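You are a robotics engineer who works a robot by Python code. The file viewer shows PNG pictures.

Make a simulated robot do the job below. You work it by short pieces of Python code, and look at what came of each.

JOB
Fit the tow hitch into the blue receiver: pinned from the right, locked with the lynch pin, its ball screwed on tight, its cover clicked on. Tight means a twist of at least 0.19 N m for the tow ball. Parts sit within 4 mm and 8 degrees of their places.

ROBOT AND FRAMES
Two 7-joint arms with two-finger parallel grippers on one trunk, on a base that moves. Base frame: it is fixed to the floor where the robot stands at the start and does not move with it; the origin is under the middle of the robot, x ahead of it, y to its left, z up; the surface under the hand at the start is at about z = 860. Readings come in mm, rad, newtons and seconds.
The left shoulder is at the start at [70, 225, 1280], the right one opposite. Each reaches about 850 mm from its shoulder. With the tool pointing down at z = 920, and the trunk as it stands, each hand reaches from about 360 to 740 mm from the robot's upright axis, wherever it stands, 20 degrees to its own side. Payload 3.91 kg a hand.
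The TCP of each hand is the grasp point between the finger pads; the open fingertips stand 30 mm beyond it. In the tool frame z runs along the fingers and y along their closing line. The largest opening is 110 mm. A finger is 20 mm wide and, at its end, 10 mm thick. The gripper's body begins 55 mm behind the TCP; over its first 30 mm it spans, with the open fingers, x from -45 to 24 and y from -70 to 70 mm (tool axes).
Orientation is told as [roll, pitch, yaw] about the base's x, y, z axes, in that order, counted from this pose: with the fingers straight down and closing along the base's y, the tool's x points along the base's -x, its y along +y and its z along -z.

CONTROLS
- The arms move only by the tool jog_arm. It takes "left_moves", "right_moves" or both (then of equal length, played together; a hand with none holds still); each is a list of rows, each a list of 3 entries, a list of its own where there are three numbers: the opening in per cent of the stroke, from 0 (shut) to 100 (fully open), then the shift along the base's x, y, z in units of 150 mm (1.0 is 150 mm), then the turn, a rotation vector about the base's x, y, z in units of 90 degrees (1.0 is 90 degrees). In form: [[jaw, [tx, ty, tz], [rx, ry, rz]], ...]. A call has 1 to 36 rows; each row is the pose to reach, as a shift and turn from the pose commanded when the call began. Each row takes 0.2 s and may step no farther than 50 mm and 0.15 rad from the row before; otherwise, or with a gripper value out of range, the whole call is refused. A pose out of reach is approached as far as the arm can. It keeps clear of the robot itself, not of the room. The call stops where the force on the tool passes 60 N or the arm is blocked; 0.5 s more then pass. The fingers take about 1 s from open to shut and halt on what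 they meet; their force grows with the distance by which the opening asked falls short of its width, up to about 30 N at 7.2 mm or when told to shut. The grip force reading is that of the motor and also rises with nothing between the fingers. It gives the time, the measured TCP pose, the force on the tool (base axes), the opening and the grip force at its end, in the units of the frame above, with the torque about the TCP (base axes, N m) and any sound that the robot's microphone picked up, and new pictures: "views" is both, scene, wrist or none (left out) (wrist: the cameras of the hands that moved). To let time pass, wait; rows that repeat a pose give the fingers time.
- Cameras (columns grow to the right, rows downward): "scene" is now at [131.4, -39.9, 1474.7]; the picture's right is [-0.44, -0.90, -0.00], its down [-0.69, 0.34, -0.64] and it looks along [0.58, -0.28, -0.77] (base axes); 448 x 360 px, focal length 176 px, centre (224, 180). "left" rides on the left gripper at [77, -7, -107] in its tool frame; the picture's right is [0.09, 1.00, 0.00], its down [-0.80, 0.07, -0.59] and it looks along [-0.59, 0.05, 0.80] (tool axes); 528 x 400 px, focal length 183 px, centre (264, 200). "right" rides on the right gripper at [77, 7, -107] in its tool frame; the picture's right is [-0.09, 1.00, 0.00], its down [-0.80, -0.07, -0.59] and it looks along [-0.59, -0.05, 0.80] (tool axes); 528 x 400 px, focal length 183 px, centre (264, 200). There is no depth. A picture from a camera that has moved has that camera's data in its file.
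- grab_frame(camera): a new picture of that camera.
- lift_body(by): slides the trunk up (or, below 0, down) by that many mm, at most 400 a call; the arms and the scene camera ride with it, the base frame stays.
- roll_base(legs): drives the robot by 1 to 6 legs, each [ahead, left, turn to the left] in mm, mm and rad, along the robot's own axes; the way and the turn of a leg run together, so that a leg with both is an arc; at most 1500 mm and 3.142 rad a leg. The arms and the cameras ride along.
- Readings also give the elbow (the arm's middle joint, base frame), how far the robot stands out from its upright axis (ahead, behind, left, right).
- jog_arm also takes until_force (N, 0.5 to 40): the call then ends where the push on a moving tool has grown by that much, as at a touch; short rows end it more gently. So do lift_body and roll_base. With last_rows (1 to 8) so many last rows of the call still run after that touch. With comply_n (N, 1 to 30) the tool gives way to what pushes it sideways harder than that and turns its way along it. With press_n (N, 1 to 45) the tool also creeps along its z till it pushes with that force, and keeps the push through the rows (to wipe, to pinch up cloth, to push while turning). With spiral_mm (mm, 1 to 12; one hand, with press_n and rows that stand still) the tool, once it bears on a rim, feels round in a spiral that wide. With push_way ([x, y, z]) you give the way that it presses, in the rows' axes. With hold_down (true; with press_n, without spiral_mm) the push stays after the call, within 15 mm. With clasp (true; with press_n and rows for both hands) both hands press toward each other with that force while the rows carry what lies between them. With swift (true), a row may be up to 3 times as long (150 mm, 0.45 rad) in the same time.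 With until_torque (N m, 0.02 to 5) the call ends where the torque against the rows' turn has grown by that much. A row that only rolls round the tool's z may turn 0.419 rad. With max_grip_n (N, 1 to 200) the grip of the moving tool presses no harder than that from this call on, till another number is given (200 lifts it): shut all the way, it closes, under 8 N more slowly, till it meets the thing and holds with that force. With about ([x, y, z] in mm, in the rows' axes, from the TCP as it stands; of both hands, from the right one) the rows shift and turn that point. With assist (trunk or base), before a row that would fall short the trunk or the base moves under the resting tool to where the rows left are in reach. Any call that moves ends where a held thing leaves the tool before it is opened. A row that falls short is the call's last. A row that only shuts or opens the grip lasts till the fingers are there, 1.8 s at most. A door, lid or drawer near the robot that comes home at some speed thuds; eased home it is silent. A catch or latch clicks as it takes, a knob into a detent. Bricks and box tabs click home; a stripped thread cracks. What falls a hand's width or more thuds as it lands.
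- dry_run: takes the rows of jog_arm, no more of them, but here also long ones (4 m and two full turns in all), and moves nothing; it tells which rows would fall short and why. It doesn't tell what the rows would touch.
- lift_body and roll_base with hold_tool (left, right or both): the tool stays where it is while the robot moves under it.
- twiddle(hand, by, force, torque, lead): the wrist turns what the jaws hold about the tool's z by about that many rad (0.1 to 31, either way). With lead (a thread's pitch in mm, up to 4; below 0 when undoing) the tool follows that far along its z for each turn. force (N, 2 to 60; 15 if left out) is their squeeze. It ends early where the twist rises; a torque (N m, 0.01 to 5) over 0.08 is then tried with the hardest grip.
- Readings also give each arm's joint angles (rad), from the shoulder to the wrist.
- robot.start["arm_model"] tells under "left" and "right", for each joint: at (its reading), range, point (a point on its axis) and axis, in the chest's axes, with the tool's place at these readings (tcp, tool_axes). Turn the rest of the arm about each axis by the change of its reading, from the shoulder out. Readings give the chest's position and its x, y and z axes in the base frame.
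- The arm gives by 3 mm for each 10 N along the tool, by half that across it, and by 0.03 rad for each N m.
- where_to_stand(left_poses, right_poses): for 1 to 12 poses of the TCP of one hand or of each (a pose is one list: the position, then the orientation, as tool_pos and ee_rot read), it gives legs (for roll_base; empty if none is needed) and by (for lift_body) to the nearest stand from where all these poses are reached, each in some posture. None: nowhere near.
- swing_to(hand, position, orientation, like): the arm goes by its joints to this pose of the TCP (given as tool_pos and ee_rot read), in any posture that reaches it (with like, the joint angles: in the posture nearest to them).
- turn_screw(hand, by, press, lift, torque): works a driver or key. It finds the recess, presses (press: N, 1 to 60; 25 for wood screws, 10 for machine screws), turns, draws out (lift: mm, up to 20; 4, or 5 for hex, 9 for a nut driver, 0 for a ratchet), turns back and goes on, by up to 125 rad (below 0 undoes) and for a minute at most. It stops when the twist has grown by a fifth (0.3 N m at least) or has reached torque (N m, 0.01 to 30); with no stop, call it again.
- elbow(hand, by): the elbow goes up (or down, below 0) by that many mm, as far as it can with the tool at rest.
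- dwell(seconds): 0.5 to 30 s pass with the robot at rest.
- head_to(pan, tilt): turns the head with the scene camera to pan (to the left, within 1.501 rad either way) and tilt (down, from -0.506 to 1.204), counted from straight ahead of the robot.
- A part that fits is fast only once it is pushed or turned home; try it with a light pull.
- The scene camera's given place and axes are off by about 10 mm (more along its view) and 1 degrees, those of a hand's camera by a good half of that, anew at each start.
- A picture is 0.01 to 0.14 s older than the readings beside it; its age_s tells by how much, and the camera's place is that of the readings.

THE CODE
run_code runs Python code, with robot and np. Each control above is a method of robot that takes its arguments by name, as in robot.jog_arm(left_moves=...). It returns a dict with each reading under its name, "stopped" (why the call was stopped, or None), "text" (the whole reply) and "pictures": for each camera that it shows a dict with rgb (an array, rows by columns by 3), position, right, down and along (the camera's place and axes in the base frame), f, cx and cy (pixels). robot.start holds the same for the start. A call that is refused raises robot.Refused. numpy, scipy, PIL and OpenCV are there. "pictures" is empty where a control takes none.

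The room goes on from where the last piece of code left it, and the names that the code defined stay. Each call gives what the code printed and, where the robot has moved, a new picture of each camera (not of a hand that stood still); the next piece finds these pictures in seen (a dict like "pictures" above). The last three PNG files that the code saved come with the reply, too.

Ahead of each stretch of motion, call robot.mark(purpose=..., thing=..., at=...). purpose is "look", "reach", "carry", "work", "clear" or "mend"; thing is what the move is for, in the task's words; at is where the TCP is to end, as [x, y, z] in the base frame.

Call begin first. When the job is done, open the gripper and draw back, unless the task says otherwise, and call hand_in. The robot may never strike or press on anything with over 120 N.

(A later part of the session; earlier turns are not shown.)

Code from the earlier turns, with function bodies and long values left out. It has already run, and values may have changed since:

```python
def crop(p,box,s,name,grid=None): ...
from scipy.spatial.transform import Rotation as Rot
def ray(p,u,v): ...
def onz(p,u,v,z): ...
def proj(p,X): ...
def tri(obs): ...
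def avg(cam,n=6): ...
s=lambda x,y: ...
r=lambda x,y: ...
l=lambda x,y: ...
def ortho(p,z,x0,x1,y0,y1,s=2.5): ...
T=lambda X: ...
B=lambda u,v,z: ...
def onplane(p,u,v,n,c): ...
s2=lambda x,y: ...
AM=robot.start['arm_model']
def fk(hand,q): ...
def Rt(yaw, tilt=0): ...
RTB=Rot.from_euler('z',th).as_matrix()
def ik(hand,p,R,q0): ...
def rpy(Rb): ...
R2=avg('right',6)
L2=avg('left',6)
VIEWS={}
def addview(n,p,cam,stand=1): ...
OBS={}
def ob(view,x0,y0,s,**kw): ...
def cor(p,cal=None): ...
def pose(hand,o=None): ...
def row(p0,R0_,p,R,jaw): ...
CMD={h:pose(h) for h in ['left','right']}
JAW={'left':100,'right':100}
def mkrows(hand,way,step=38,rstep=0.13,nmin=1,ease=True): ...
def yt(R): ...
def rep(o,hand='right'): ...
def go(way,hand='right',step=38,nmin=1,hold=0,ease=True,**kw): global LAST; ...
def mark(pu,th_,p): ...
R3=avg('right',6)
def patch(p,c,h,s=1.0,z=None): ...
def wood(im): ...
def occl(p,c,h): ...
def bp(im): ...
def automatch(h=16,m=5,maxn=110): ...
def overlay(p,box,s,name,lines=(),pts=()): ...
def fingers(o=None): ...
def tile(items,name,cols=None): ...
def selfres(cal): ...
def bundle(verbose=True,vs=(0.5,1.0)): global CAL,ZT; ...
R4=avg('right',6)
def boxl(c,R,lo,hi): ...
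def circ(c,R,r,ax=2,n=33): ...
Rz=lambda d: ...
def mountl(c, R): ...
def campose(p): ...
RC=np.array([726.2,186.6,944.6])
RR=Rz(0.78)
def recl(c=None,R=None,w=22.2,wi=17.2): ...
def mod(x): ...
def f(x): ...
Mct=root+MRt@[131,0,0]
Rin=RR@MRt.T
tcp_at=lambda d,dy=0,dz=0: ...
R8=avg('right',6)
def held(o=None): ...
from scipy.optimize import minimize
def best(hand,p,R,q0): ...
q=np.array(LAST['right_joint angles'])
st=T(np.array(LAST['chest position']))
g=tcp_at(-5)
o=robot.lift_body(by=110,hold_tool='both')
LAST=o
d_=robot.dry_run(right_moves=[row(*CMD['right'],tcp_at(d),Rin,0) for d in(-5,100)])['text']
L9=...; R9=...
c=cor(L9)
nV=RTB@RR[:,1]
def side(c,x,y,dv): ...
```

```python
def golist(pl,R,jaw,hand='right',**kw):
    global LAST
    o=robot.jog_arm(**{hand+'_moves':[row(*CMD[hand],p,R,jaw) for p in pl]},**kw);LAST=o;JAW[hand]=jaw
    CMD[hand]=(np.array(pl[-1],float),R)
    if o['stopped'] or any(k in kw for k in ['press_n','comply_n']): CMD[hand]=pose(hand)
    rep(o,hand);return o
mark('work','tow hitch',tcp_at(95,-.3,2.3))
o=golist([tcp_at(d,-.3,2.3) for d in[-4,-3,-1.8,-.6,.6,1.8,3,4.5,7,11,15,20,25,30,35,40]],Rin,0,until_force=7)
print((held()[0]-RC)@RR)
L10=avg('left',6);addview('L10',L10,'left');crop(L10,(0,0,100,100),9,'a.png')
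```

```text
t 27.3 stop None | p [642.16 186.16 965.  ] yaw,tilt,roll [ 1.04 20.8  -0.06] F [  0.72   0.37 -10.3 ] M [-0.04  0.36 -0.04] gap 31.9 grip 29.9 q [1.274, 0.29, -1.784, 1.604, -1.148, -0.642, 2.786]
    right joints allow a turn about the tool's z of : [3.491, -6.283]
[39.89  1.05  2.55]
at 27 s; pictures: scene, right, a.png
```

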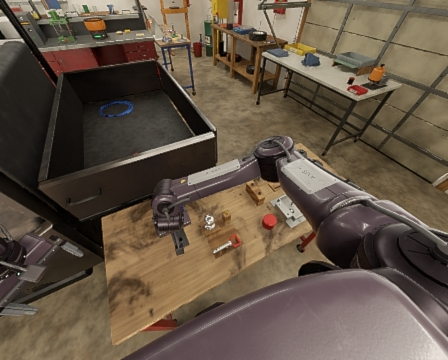

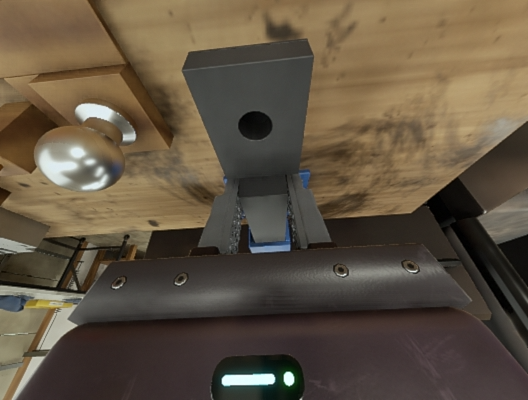

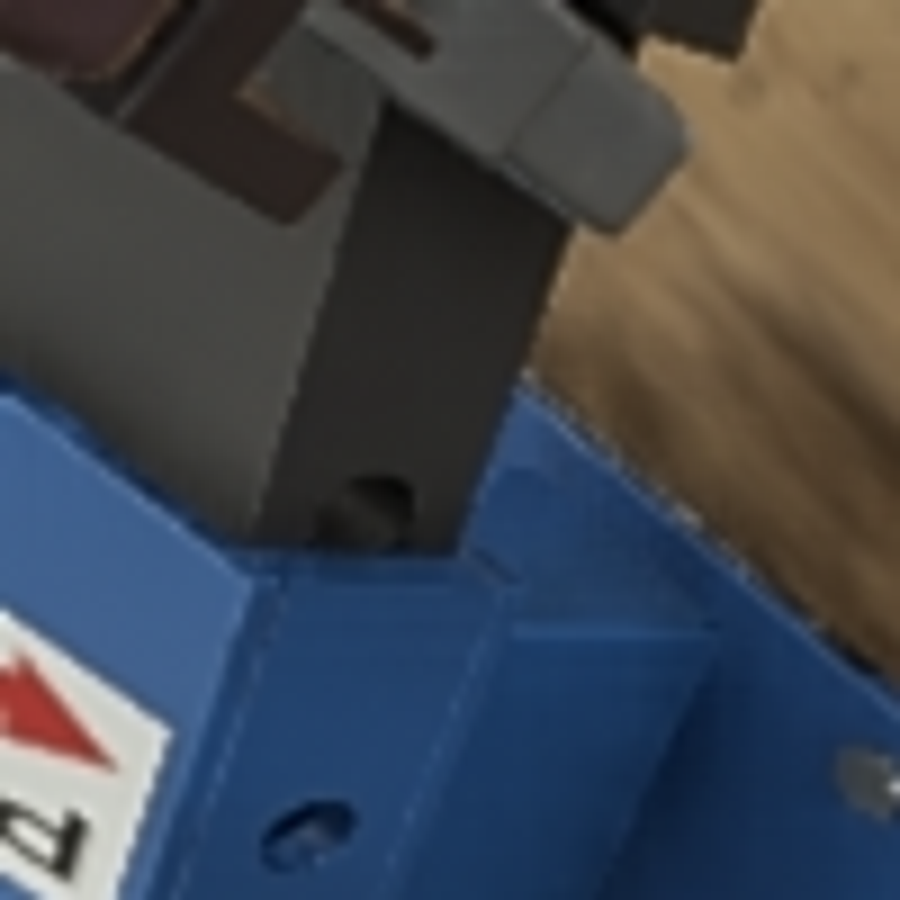

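```python
o=golist([tcp_at(d,-.3,2.3) for d in[45,50,55,60,65,70,75,80,85,89,92,94,95.3,96.4,97.3,98.2]],Rin,0,until_force=7)
print((held()[0]-RC)@RR)
L11=avg('left',6);addview('L11',L11,'left');R11=avg('right',6);addview('R11',R11,'right');O11=LAST;crop(L11,(0,0,100,100),9,'a.png');overlay(R11,(200,160,330,260),9,'c.png',recl()+mountl(*held()))
```

```text
t 29.9 stop stopped in row 10 (right hand): the force on the tool changed by as much as was asked; the commanded pose now lies on the row's line, as far along as the tool got | p [683.35 186.14 965.8 ] yaw,tilt,roll [ 0.98 21.2  -0.06] F [  3.29   0.03 -13.4 ] M [0.18 0.03 0.1 ] gap 31.9 grip 30.2 q [1.281, 0.262, -1.763, 1.463, -1.098, -0.59, 2.662]
    right joints allow a turn about the tool's z of : [3.316, -6.109]
    stopped in row 10 (right hand) : the force on the tool changed by as much as was asked; the commanded pose now lies on the row's line, as far along as the tool got
[81.19  0.35  4.22]
at 30 s; pictures: scene, right, a.png, c.png
```

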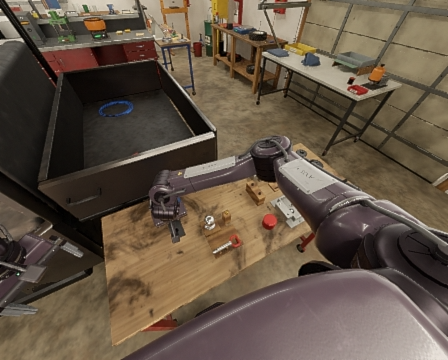

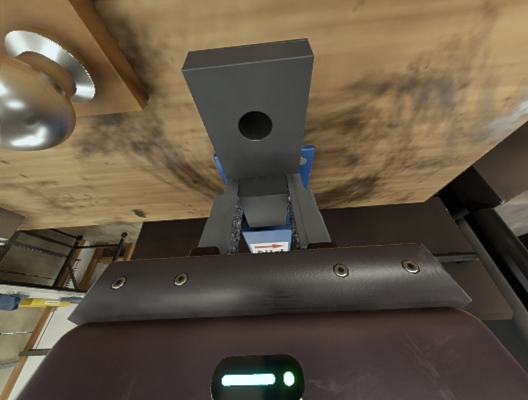

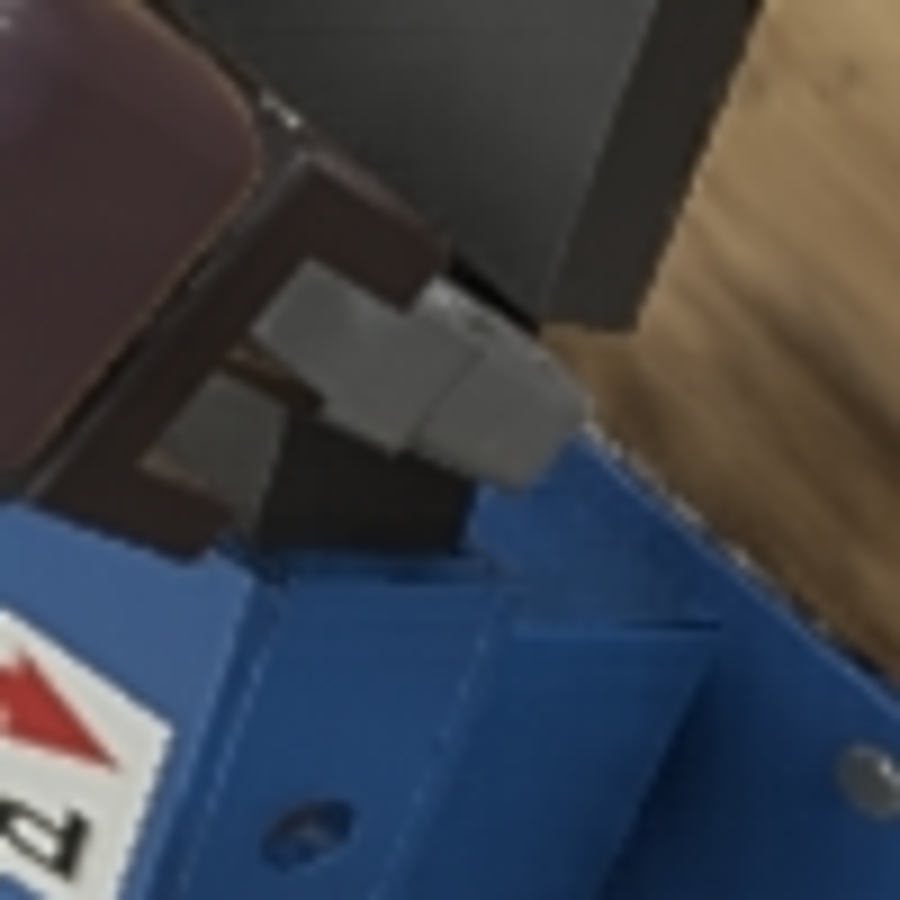

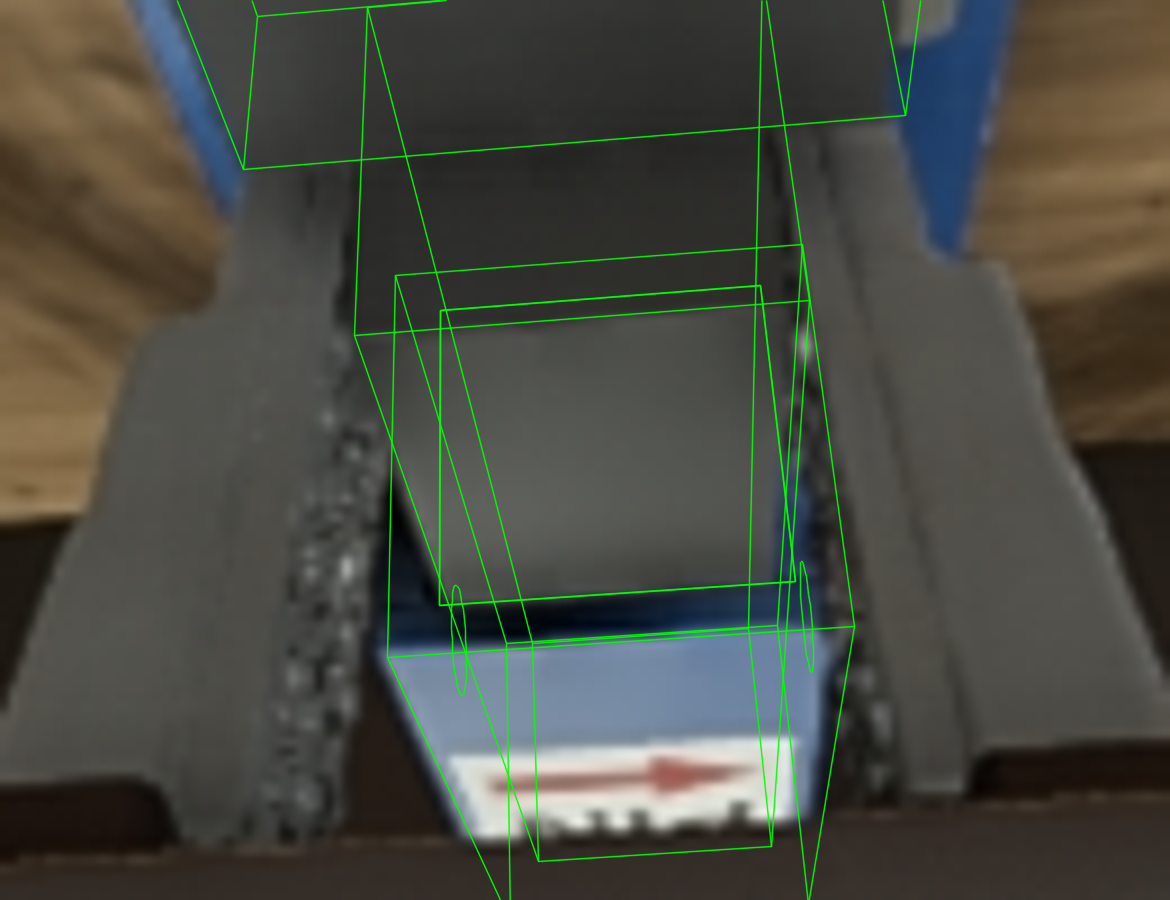

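```python
CMD['right']=(tcp_at(81.0,-.3,2.3),Rin)
Rin2=Rot.from_rotvec(np.radians([0.6,-1.0,0.2])).as_matrix()@Rin;print(yt(Rin2))
o=golist([tcp_at(d,-.5,1.7) for d in[81.5,83,86,89,92,94,95.3,96.4,97.3,98.2]],Rin2,0,until_force=12)
print((held()[0]-RC)@RR)
L11=avg('left',6);addview('L11',L11,'left');R11=avg('right',6);addview('R11',R11,'right');O11=LAST;crop(L11,(0,0,100,110),9,'a.png');overlay(R11,(200,160,330,260),9,'c.png',recl()+mountl(*held()))
```

```text
[ 0.85 21.43  0.69]
t 32.2 stop None | p [698.51 185.7  963.  ] yaw,tilt,roll [ 0.92 21.72  0.17] F [ -3.13  -0.18 -13.8 ] M [-0.12  0.24 -0.04] gap 31.9 grip 29.9 q [1.281, 0.253, -1.758, 1.412, -1.07, -0.574, 2.615]
    right joints allow a turn about the tool's z of : [3.142, -6.109]
[96.5  -0.18  2.54]
at 32 s; pictures: scene, right, a.png, c.png
```

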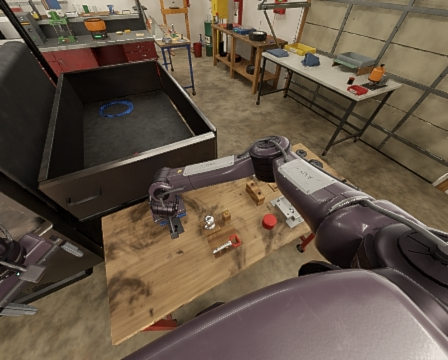

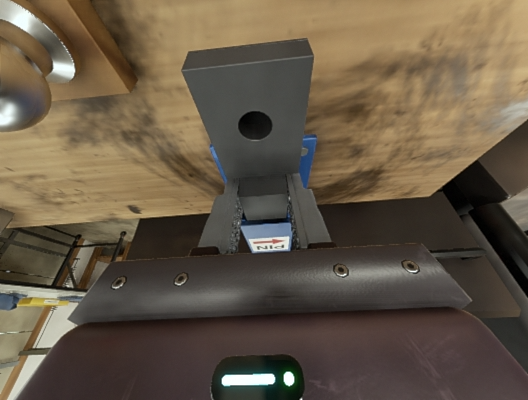

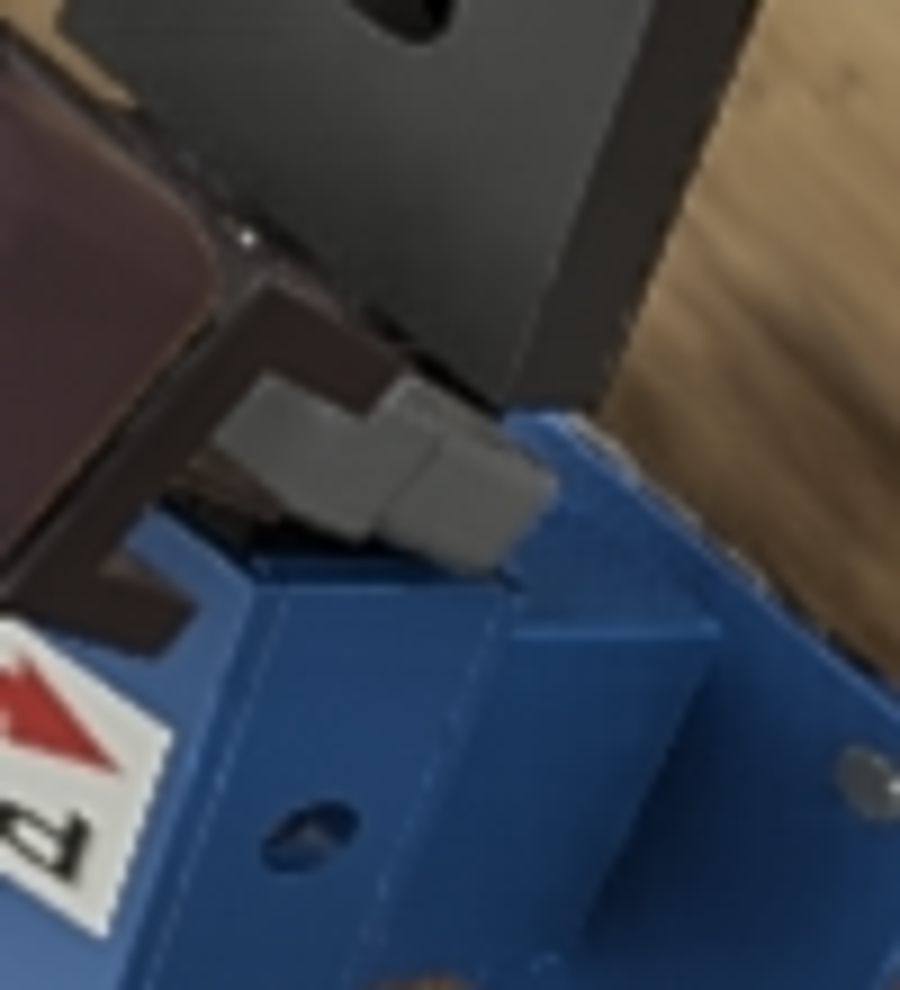

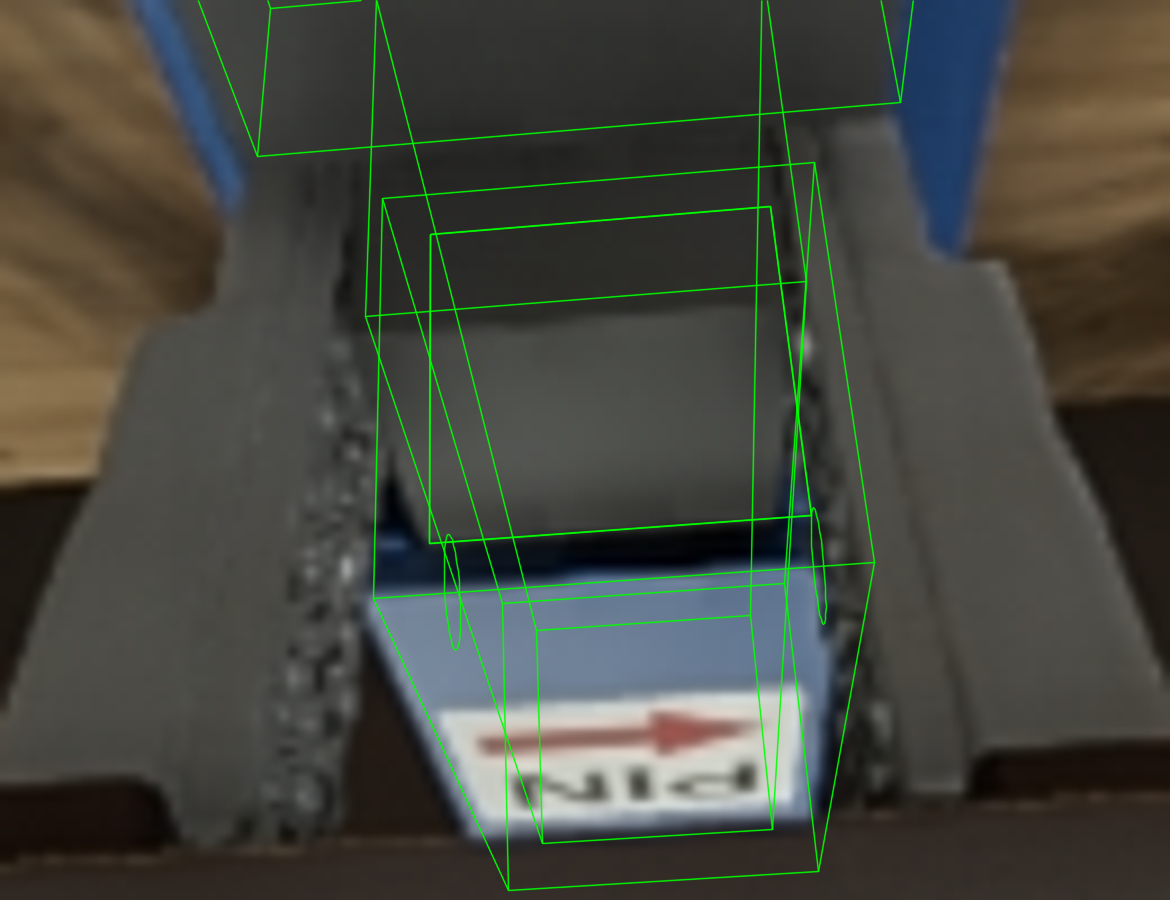

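```python
c=cor(L9)
print('L10 hole',side(c,365/9,518/9,16),'plate corner',side(c,740/9,60/9,25),'rec hole',side(c,309/9,836/9,21.8))
print('L11 plate corner',side(c,597/9,415/9,25),side(c,503/9,413/9,25),'rec hole',side(c,311/9,837/9,21.8))
def enh(p,k=2.5): return np.clip(p['rgb'].astype(float)*k,0,255).astype(np.uint8)
tile([(enh(L10),(20,80,50,105),14),(enh(L11),(20,80,50,105),14),(enh(L9),(20,80,50,105),14),(enh(L10),(25,45,55,70),14),(enh(L10,1.5),(65,0,95,25),14),(enh(L11,1.5),(48,33,78,58),14)],'a.png',3)
tile([(R9,(170,25,330,260),4),(R11,(170,25,330,260),4)],'b.png')
```

```text
L10 hole [-4.39 16.   -1.81] plate corner [-91.8   25.   -16.19] rec hole [51.17 21.8  -2.75]
L11 plate corner [-34.52  25.   -17.15] [-33.1   25.    -2.06] rec hole [51.45 21.8  -3.15]
at 32 s; pictures: a.png, b.png
```

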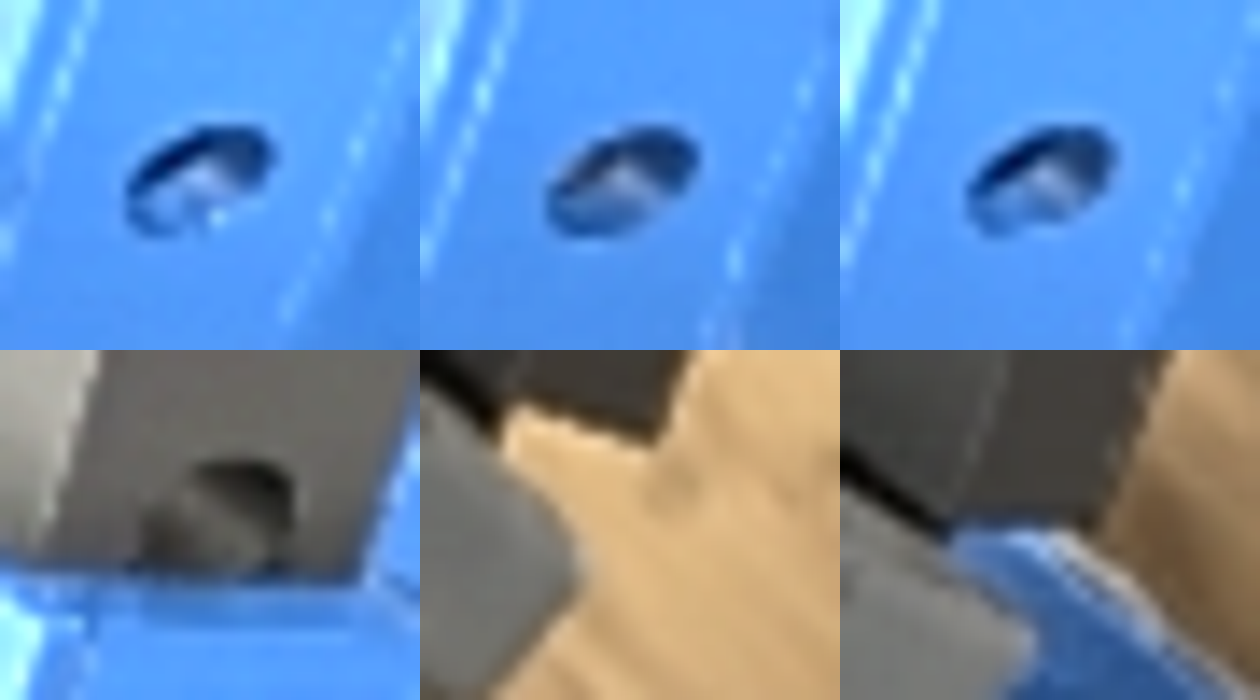

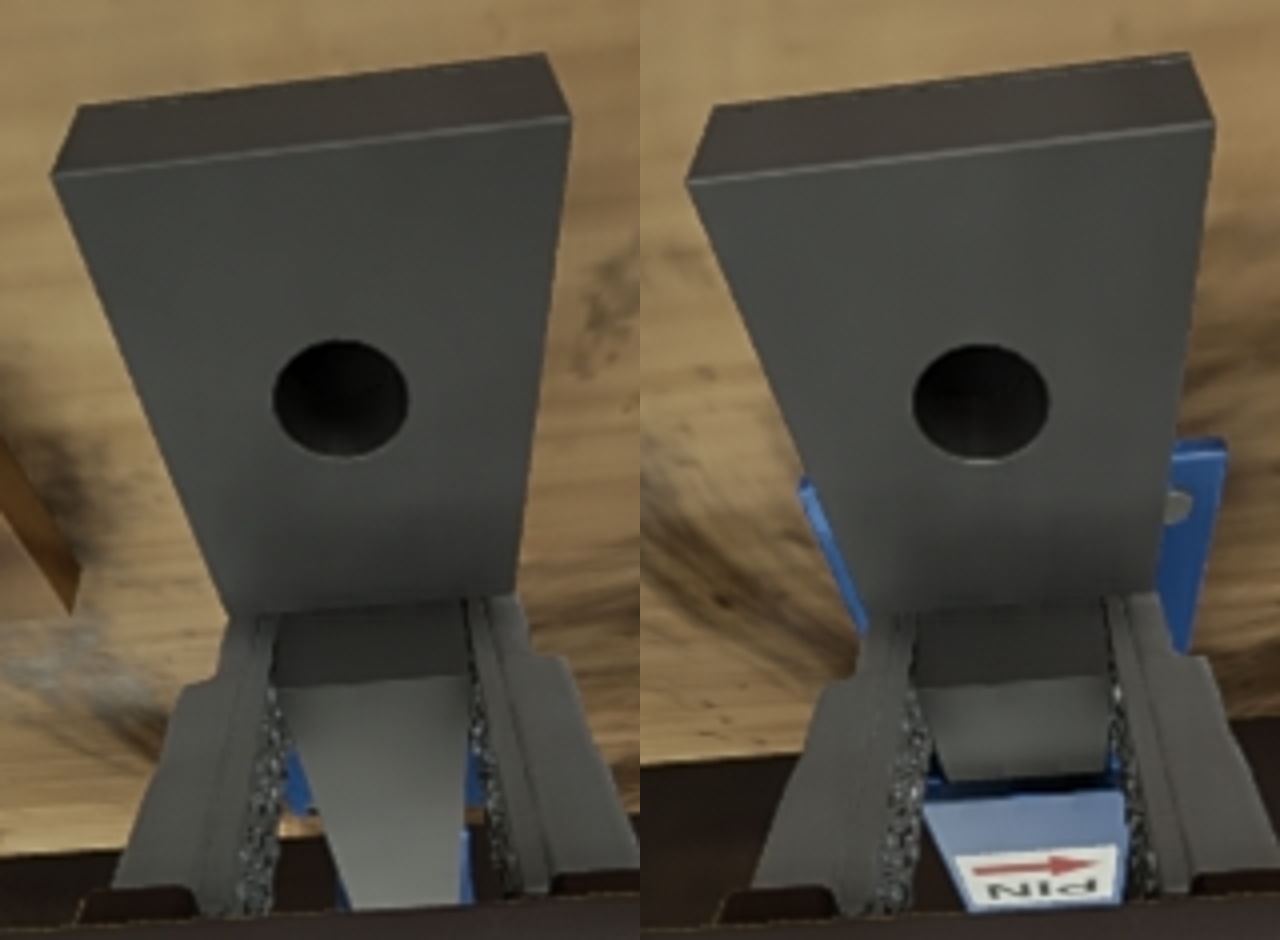

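```python
tile([(R3,(130,140,235,195),12),(L2,(140,100,215,145),14)],'a.png',1)
tile([(R8,(0,0,120,50),9),(R9,(0,0,120,65),9)],'b.png',1)
tile([(R4,(55,195,200,260),9),(R2,(322,75,395,115),15)],'c.png',1)
```

```text
at 32 s; pictures: a.png, b.png, c.png
```

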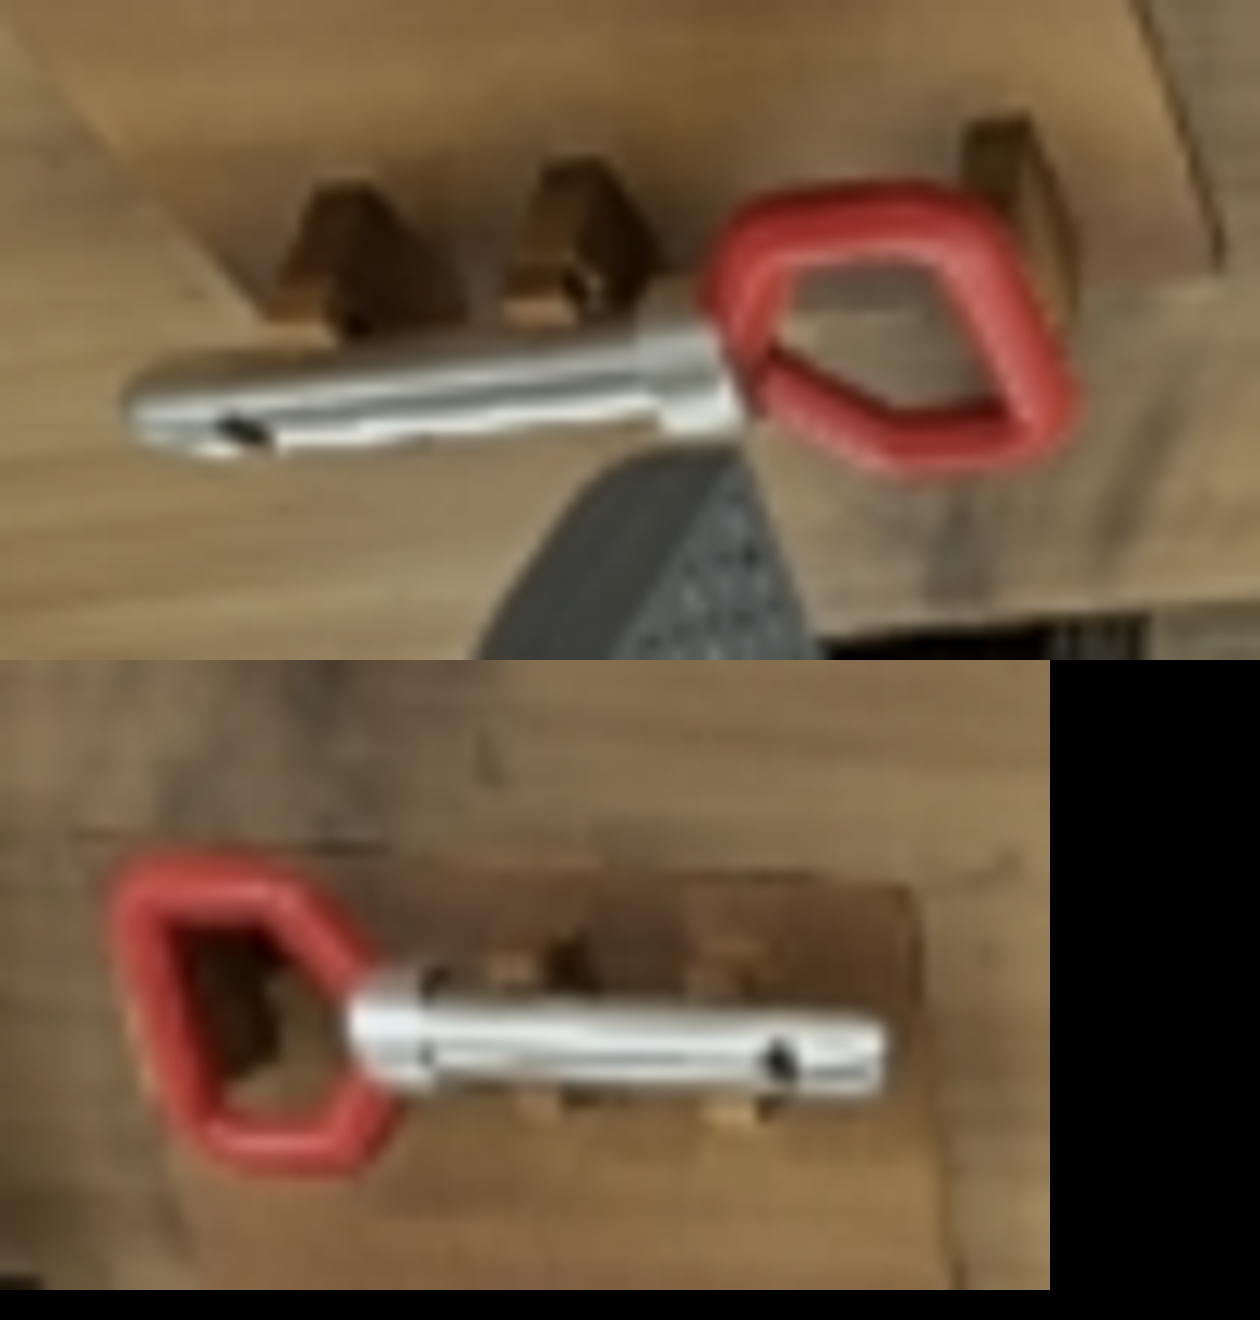

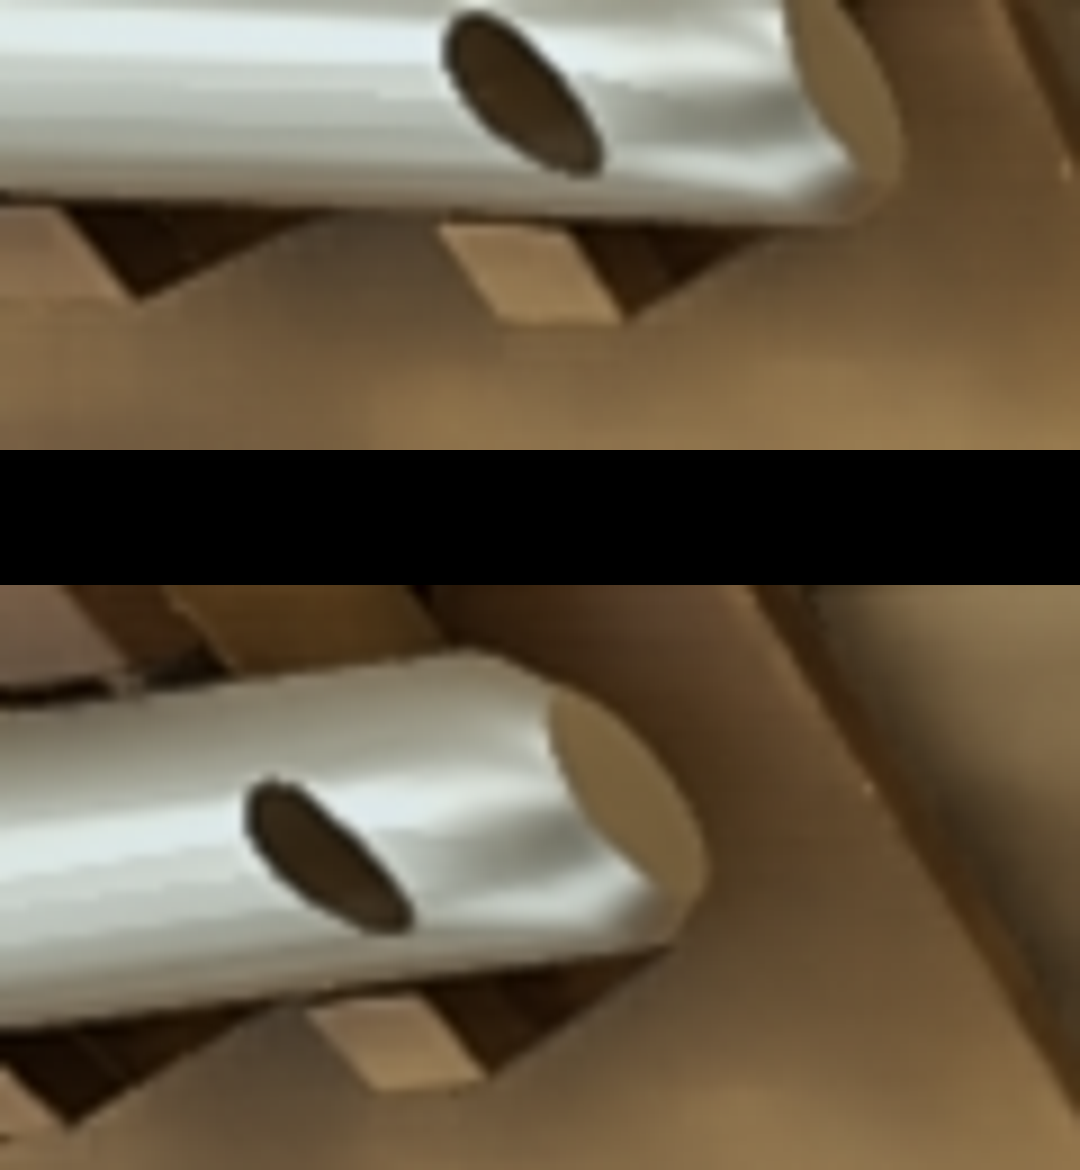

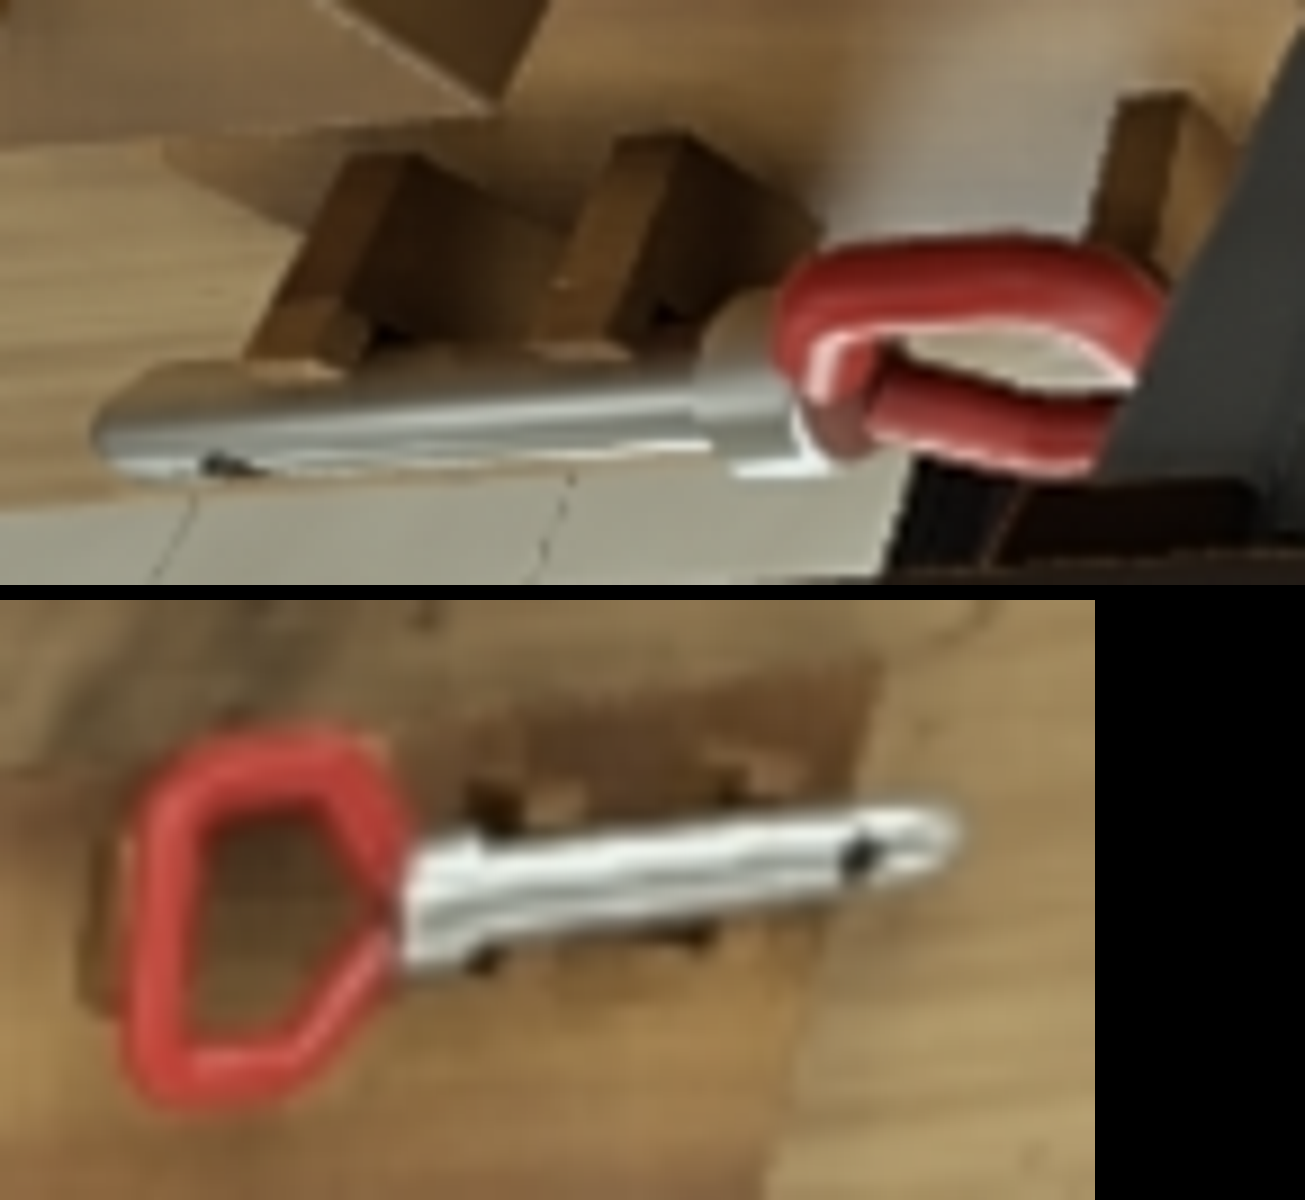

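```python
ob('R8',0,0,9,pinhole=(523,94))
ob('R9',0,-65,9,pinhole=(328,856),pintip=(628,803))
ob('R3',130,140,12,pinhole=(246,432));ob('R4',55,195,9,pinhole=(232,468));ob('L2',140,100-660/14,14,pinhole=(780,1062));ob('R2',322,35,15,pinhole=(858,857))
X,e=tri([(cor(VIEWS[v]),*q) for v,q in OBS['pinhole'].items()]);print(T(X),np.array(e).T)
zp=T(X)[2]-6
print('tip',T(onz(cor(R9),*OBS['pintip']['R9'],zp)))
for n,p,x0,y0,s,qs in [('R2',R2,322,35,15,[(160,1080),(290,1068),(345,762),(180,790),(485,895),(405,905),(950,833)]),('R3',R3,130,140,12,[(770,230),(965,222),(1040,425),(890,440),(655,375),(728,360)]),('L2',L2,140,100-660/14,14,[(140,885),(285,890),(345,1148),(210,1142),(430,1035),(880,1055)])]:
    print(n,[T(onz(cor(p),x0+x/s,y0+y/s,zp))[:2] for x,y in qs])
way=[((690,186,1010),Rt(5,21),50),((600,100,1040),Rt(50,20),70),((517,-45,990),Rt(90.8,22),70),((517,-30,905),Rt(90.8,22),70),((560,-20,1020),Rt(90.8,22),70),((776,40,1000),Rt(90.8,22),70),((776,130,960),Rt(90.8,22),70)]
print(robot.dry_run(right_moves=[row(*CMD['right'],*w) for w in way])['text'])
```

```text
[516.56  74.11 895.68] [[ 0.07 -0.79  0.13  0.39  0.   -0.62  1.27  3.49  2.33]
 [-0.01 -0.3   0.27 -0.15  0.13  0.74  1.21  0.62  0.59]]
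tip [516.48  87.27 889.68]
R2 [array([536.9 , -19.01]), array([537.2,  -0. ]), array([498.6 ,   1.79]), array([499.69, -20.78]), array([517.19,  24.47]), array([517.32,  13.25]), array([515.96,  88.79])]
R3 [array([537.18,  -0.02]), array([535.74, -22.31]), array([500.47, -20.28]), array([500.05,  -0.51]), array([515.48,  23.45]), array([516.97,  13.58])]
L2 [array([498.95, -20.03]), array([498.06,   1.46]), array([536.42,   1.38]), array([537.01, -19.72]), array([517.83,  18.61]), array([515.74,  87.96])]
every row is in reach
at 32 s; pictures: scene
```

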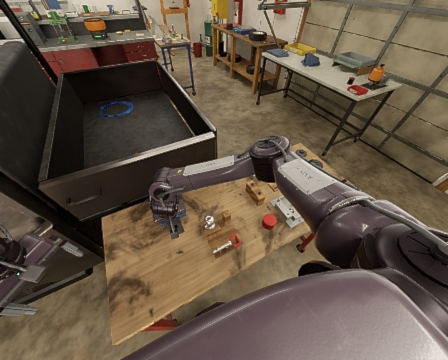

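```python
p_=tcp_at(97,-.5,0.3)
mark('clear','tow hitch',p_)
golist([p_]*2,Rin2,45)
R12=avg('right',6);addview('R12',R12,'right');L12=avg('left',6);addview('L12',L12,'left');O12=LAST
Rp=Rt(90.8,20);gp=np.array([517.9,-15.5,904.5])
mark('reach','hitch pin',gp+[0,-12,50])
go([((688,184,1008),Rt(5,21),52),((600,95,1035),Rt(45,20),62),((525,-15,995),Rt(84,20),62),(gp+[0,-12,50],Rp,62)])
R13=avg('right',6);addview('R13',R13,'right');L13=avg('left',8);addview('L13',L13,'left');O13=LAST
def pinl(c,R): # origin at the tip's centre, x along the pin out of the tip
    ring=np.array([(-74,4,0),(-87,19,0),(-108,19,0),(-108,-19,0),(-87,-19,0),(-74,-4,0)])
    return [c+ring@R.T,circ(c,R,4.6,0),circ(c+R@[-3,0,0],R,6,0),circ(c+R@[-64,0,0],R,8,0),circ(c+R@[-13.4,0,6],R,2.6,2)]
Pc=np.array([516.5,87.5,889.6]);PR=Rz(90.8)
overlay(R13,(180,80,350,230),7,'a.png',pinl(Pc,PR));crop(L13,(0,0,100,110),9,'b.png')
```

```text
t 33.3 stop None | p [698.79 185.81 963.4 ] yaw,tilt,roll [ 0.63 21.94  0.69] F [0.37 0.45 0.7 ] M [-0.03  0.01  0.02] gap 49.9 grip 0.1 q [1.278, 0.257, -1.758, 1.41, -1.056, -0.574, 2.606]
    right joints allow a turn about the tool's z of : [3.142, -6.109]
t 36.5 stop None | p [516.35 -25.75 955.6 ] yaw,tilt,roll [90.59 20.23 -0.06] F [ 0.39 -0.5   0.1 ] M [0.01 0.01 0.03] gap 68.1 grip 0.0 q [1.333, 1.208, -1.984, 2.007, -0.784, -0.059, 0.654]
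    right joints allow a turn about the tool's z of : [2.269, -3.665]
at 36 s; pictures: scene, right, a.png, b.png
```

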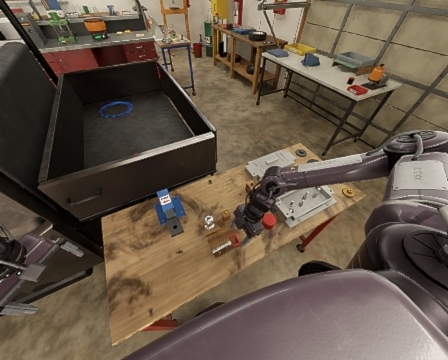

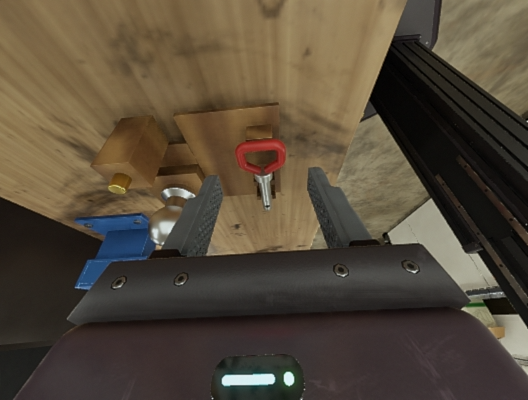

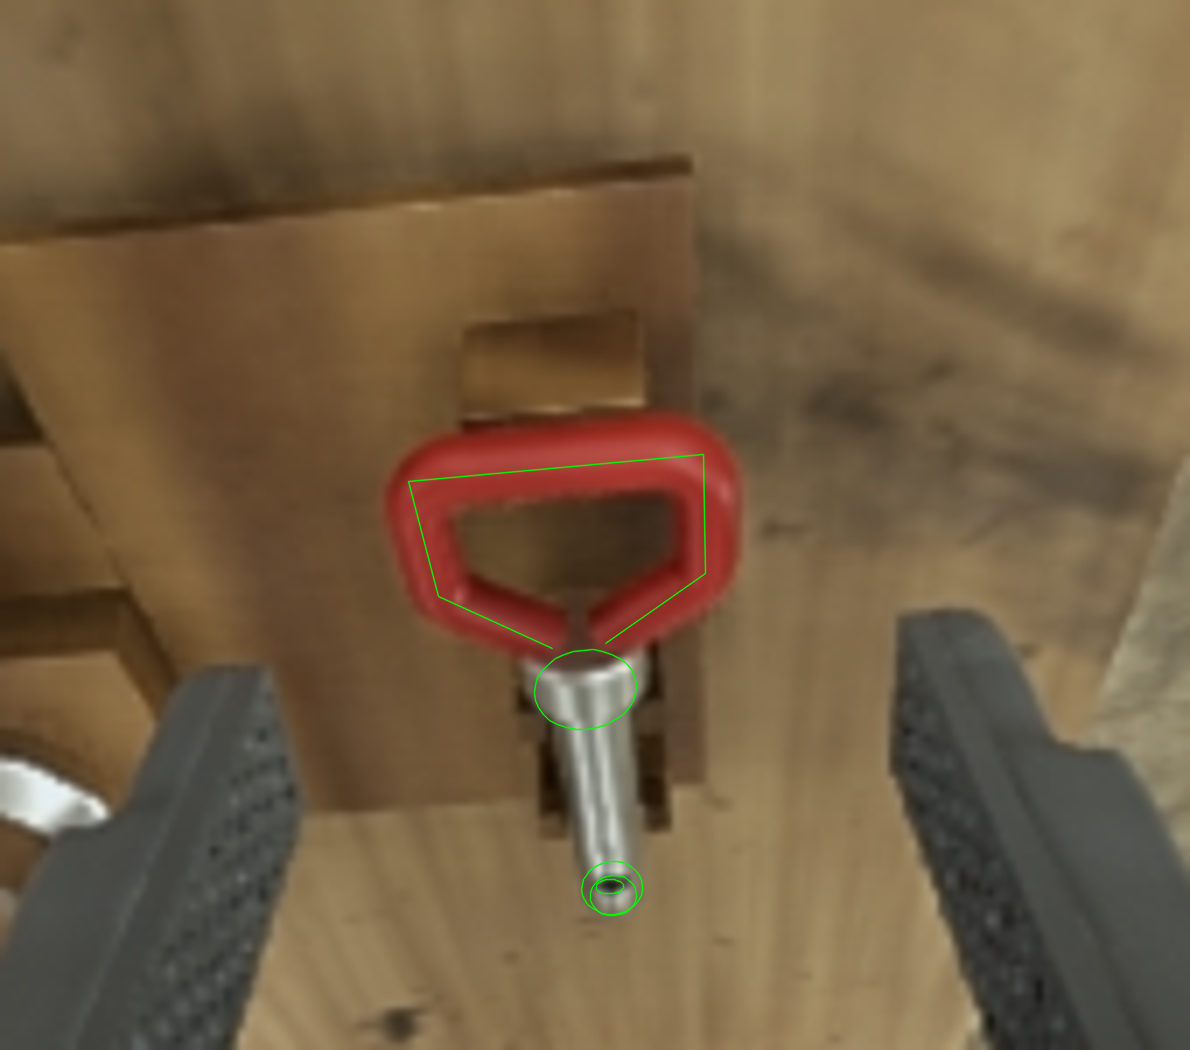

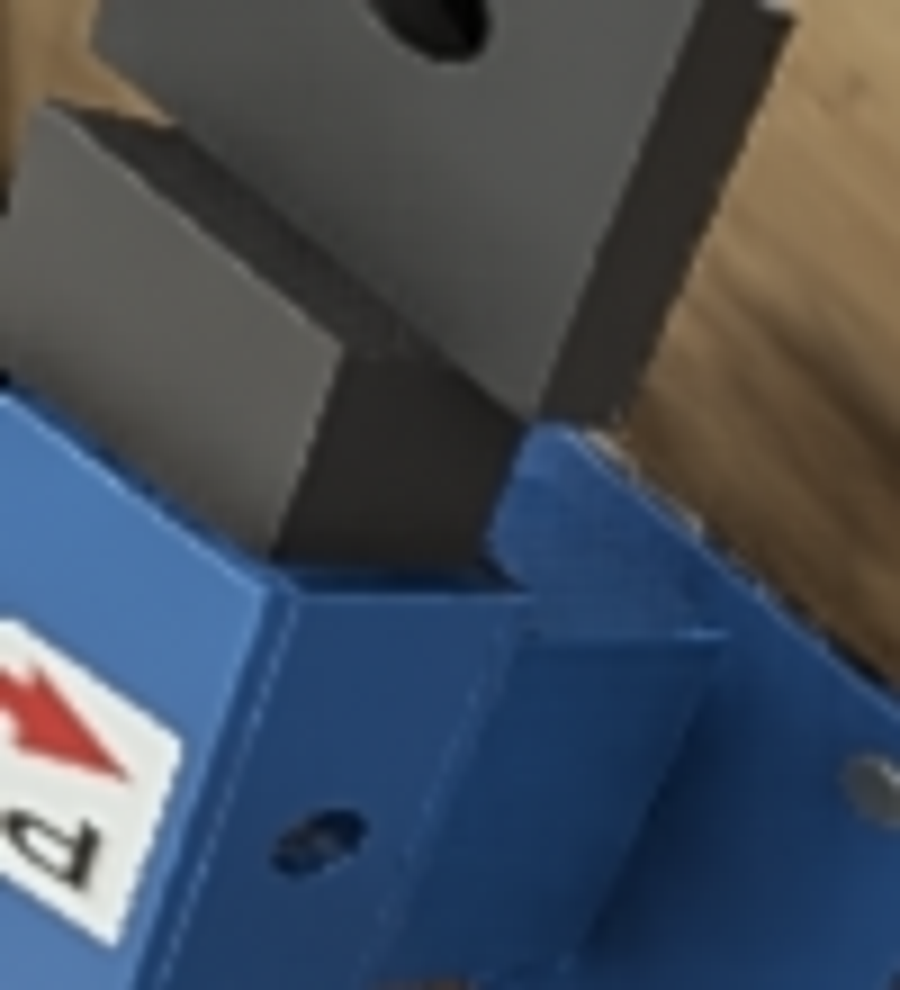

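```python
gp=np.array([518.2,-16,904.5])
mark('reach','hitch pin',gp)
go([(gp,Rp,58)],step=25)
R14=avg('right',6);addview('R14',R14,'right');O14=LAST;print(campose(R14)[0])
overlay(R14,(180,140,350,270),7,'a.png',pinl(Pc,PR)+fingers())
```

```text
t 38.3 stop None | p [518.62 -14.17 904.5 ] yaw,tilt,roll [90.7  20.28  0.06] F [0.9  0.75 0.5 ] M [-0.04  0.02 -0.02] gap 64.6 grip 0.0 q [1.255, 1.084, -2.047, 1.883, -0.649, -0.075, 0.634]
    right joints allow a turn about the tool's z of : [2.443, -3.665]
[517.43 -14.02 905.41]
at 38 s; pictures: scene, right, a.png
```

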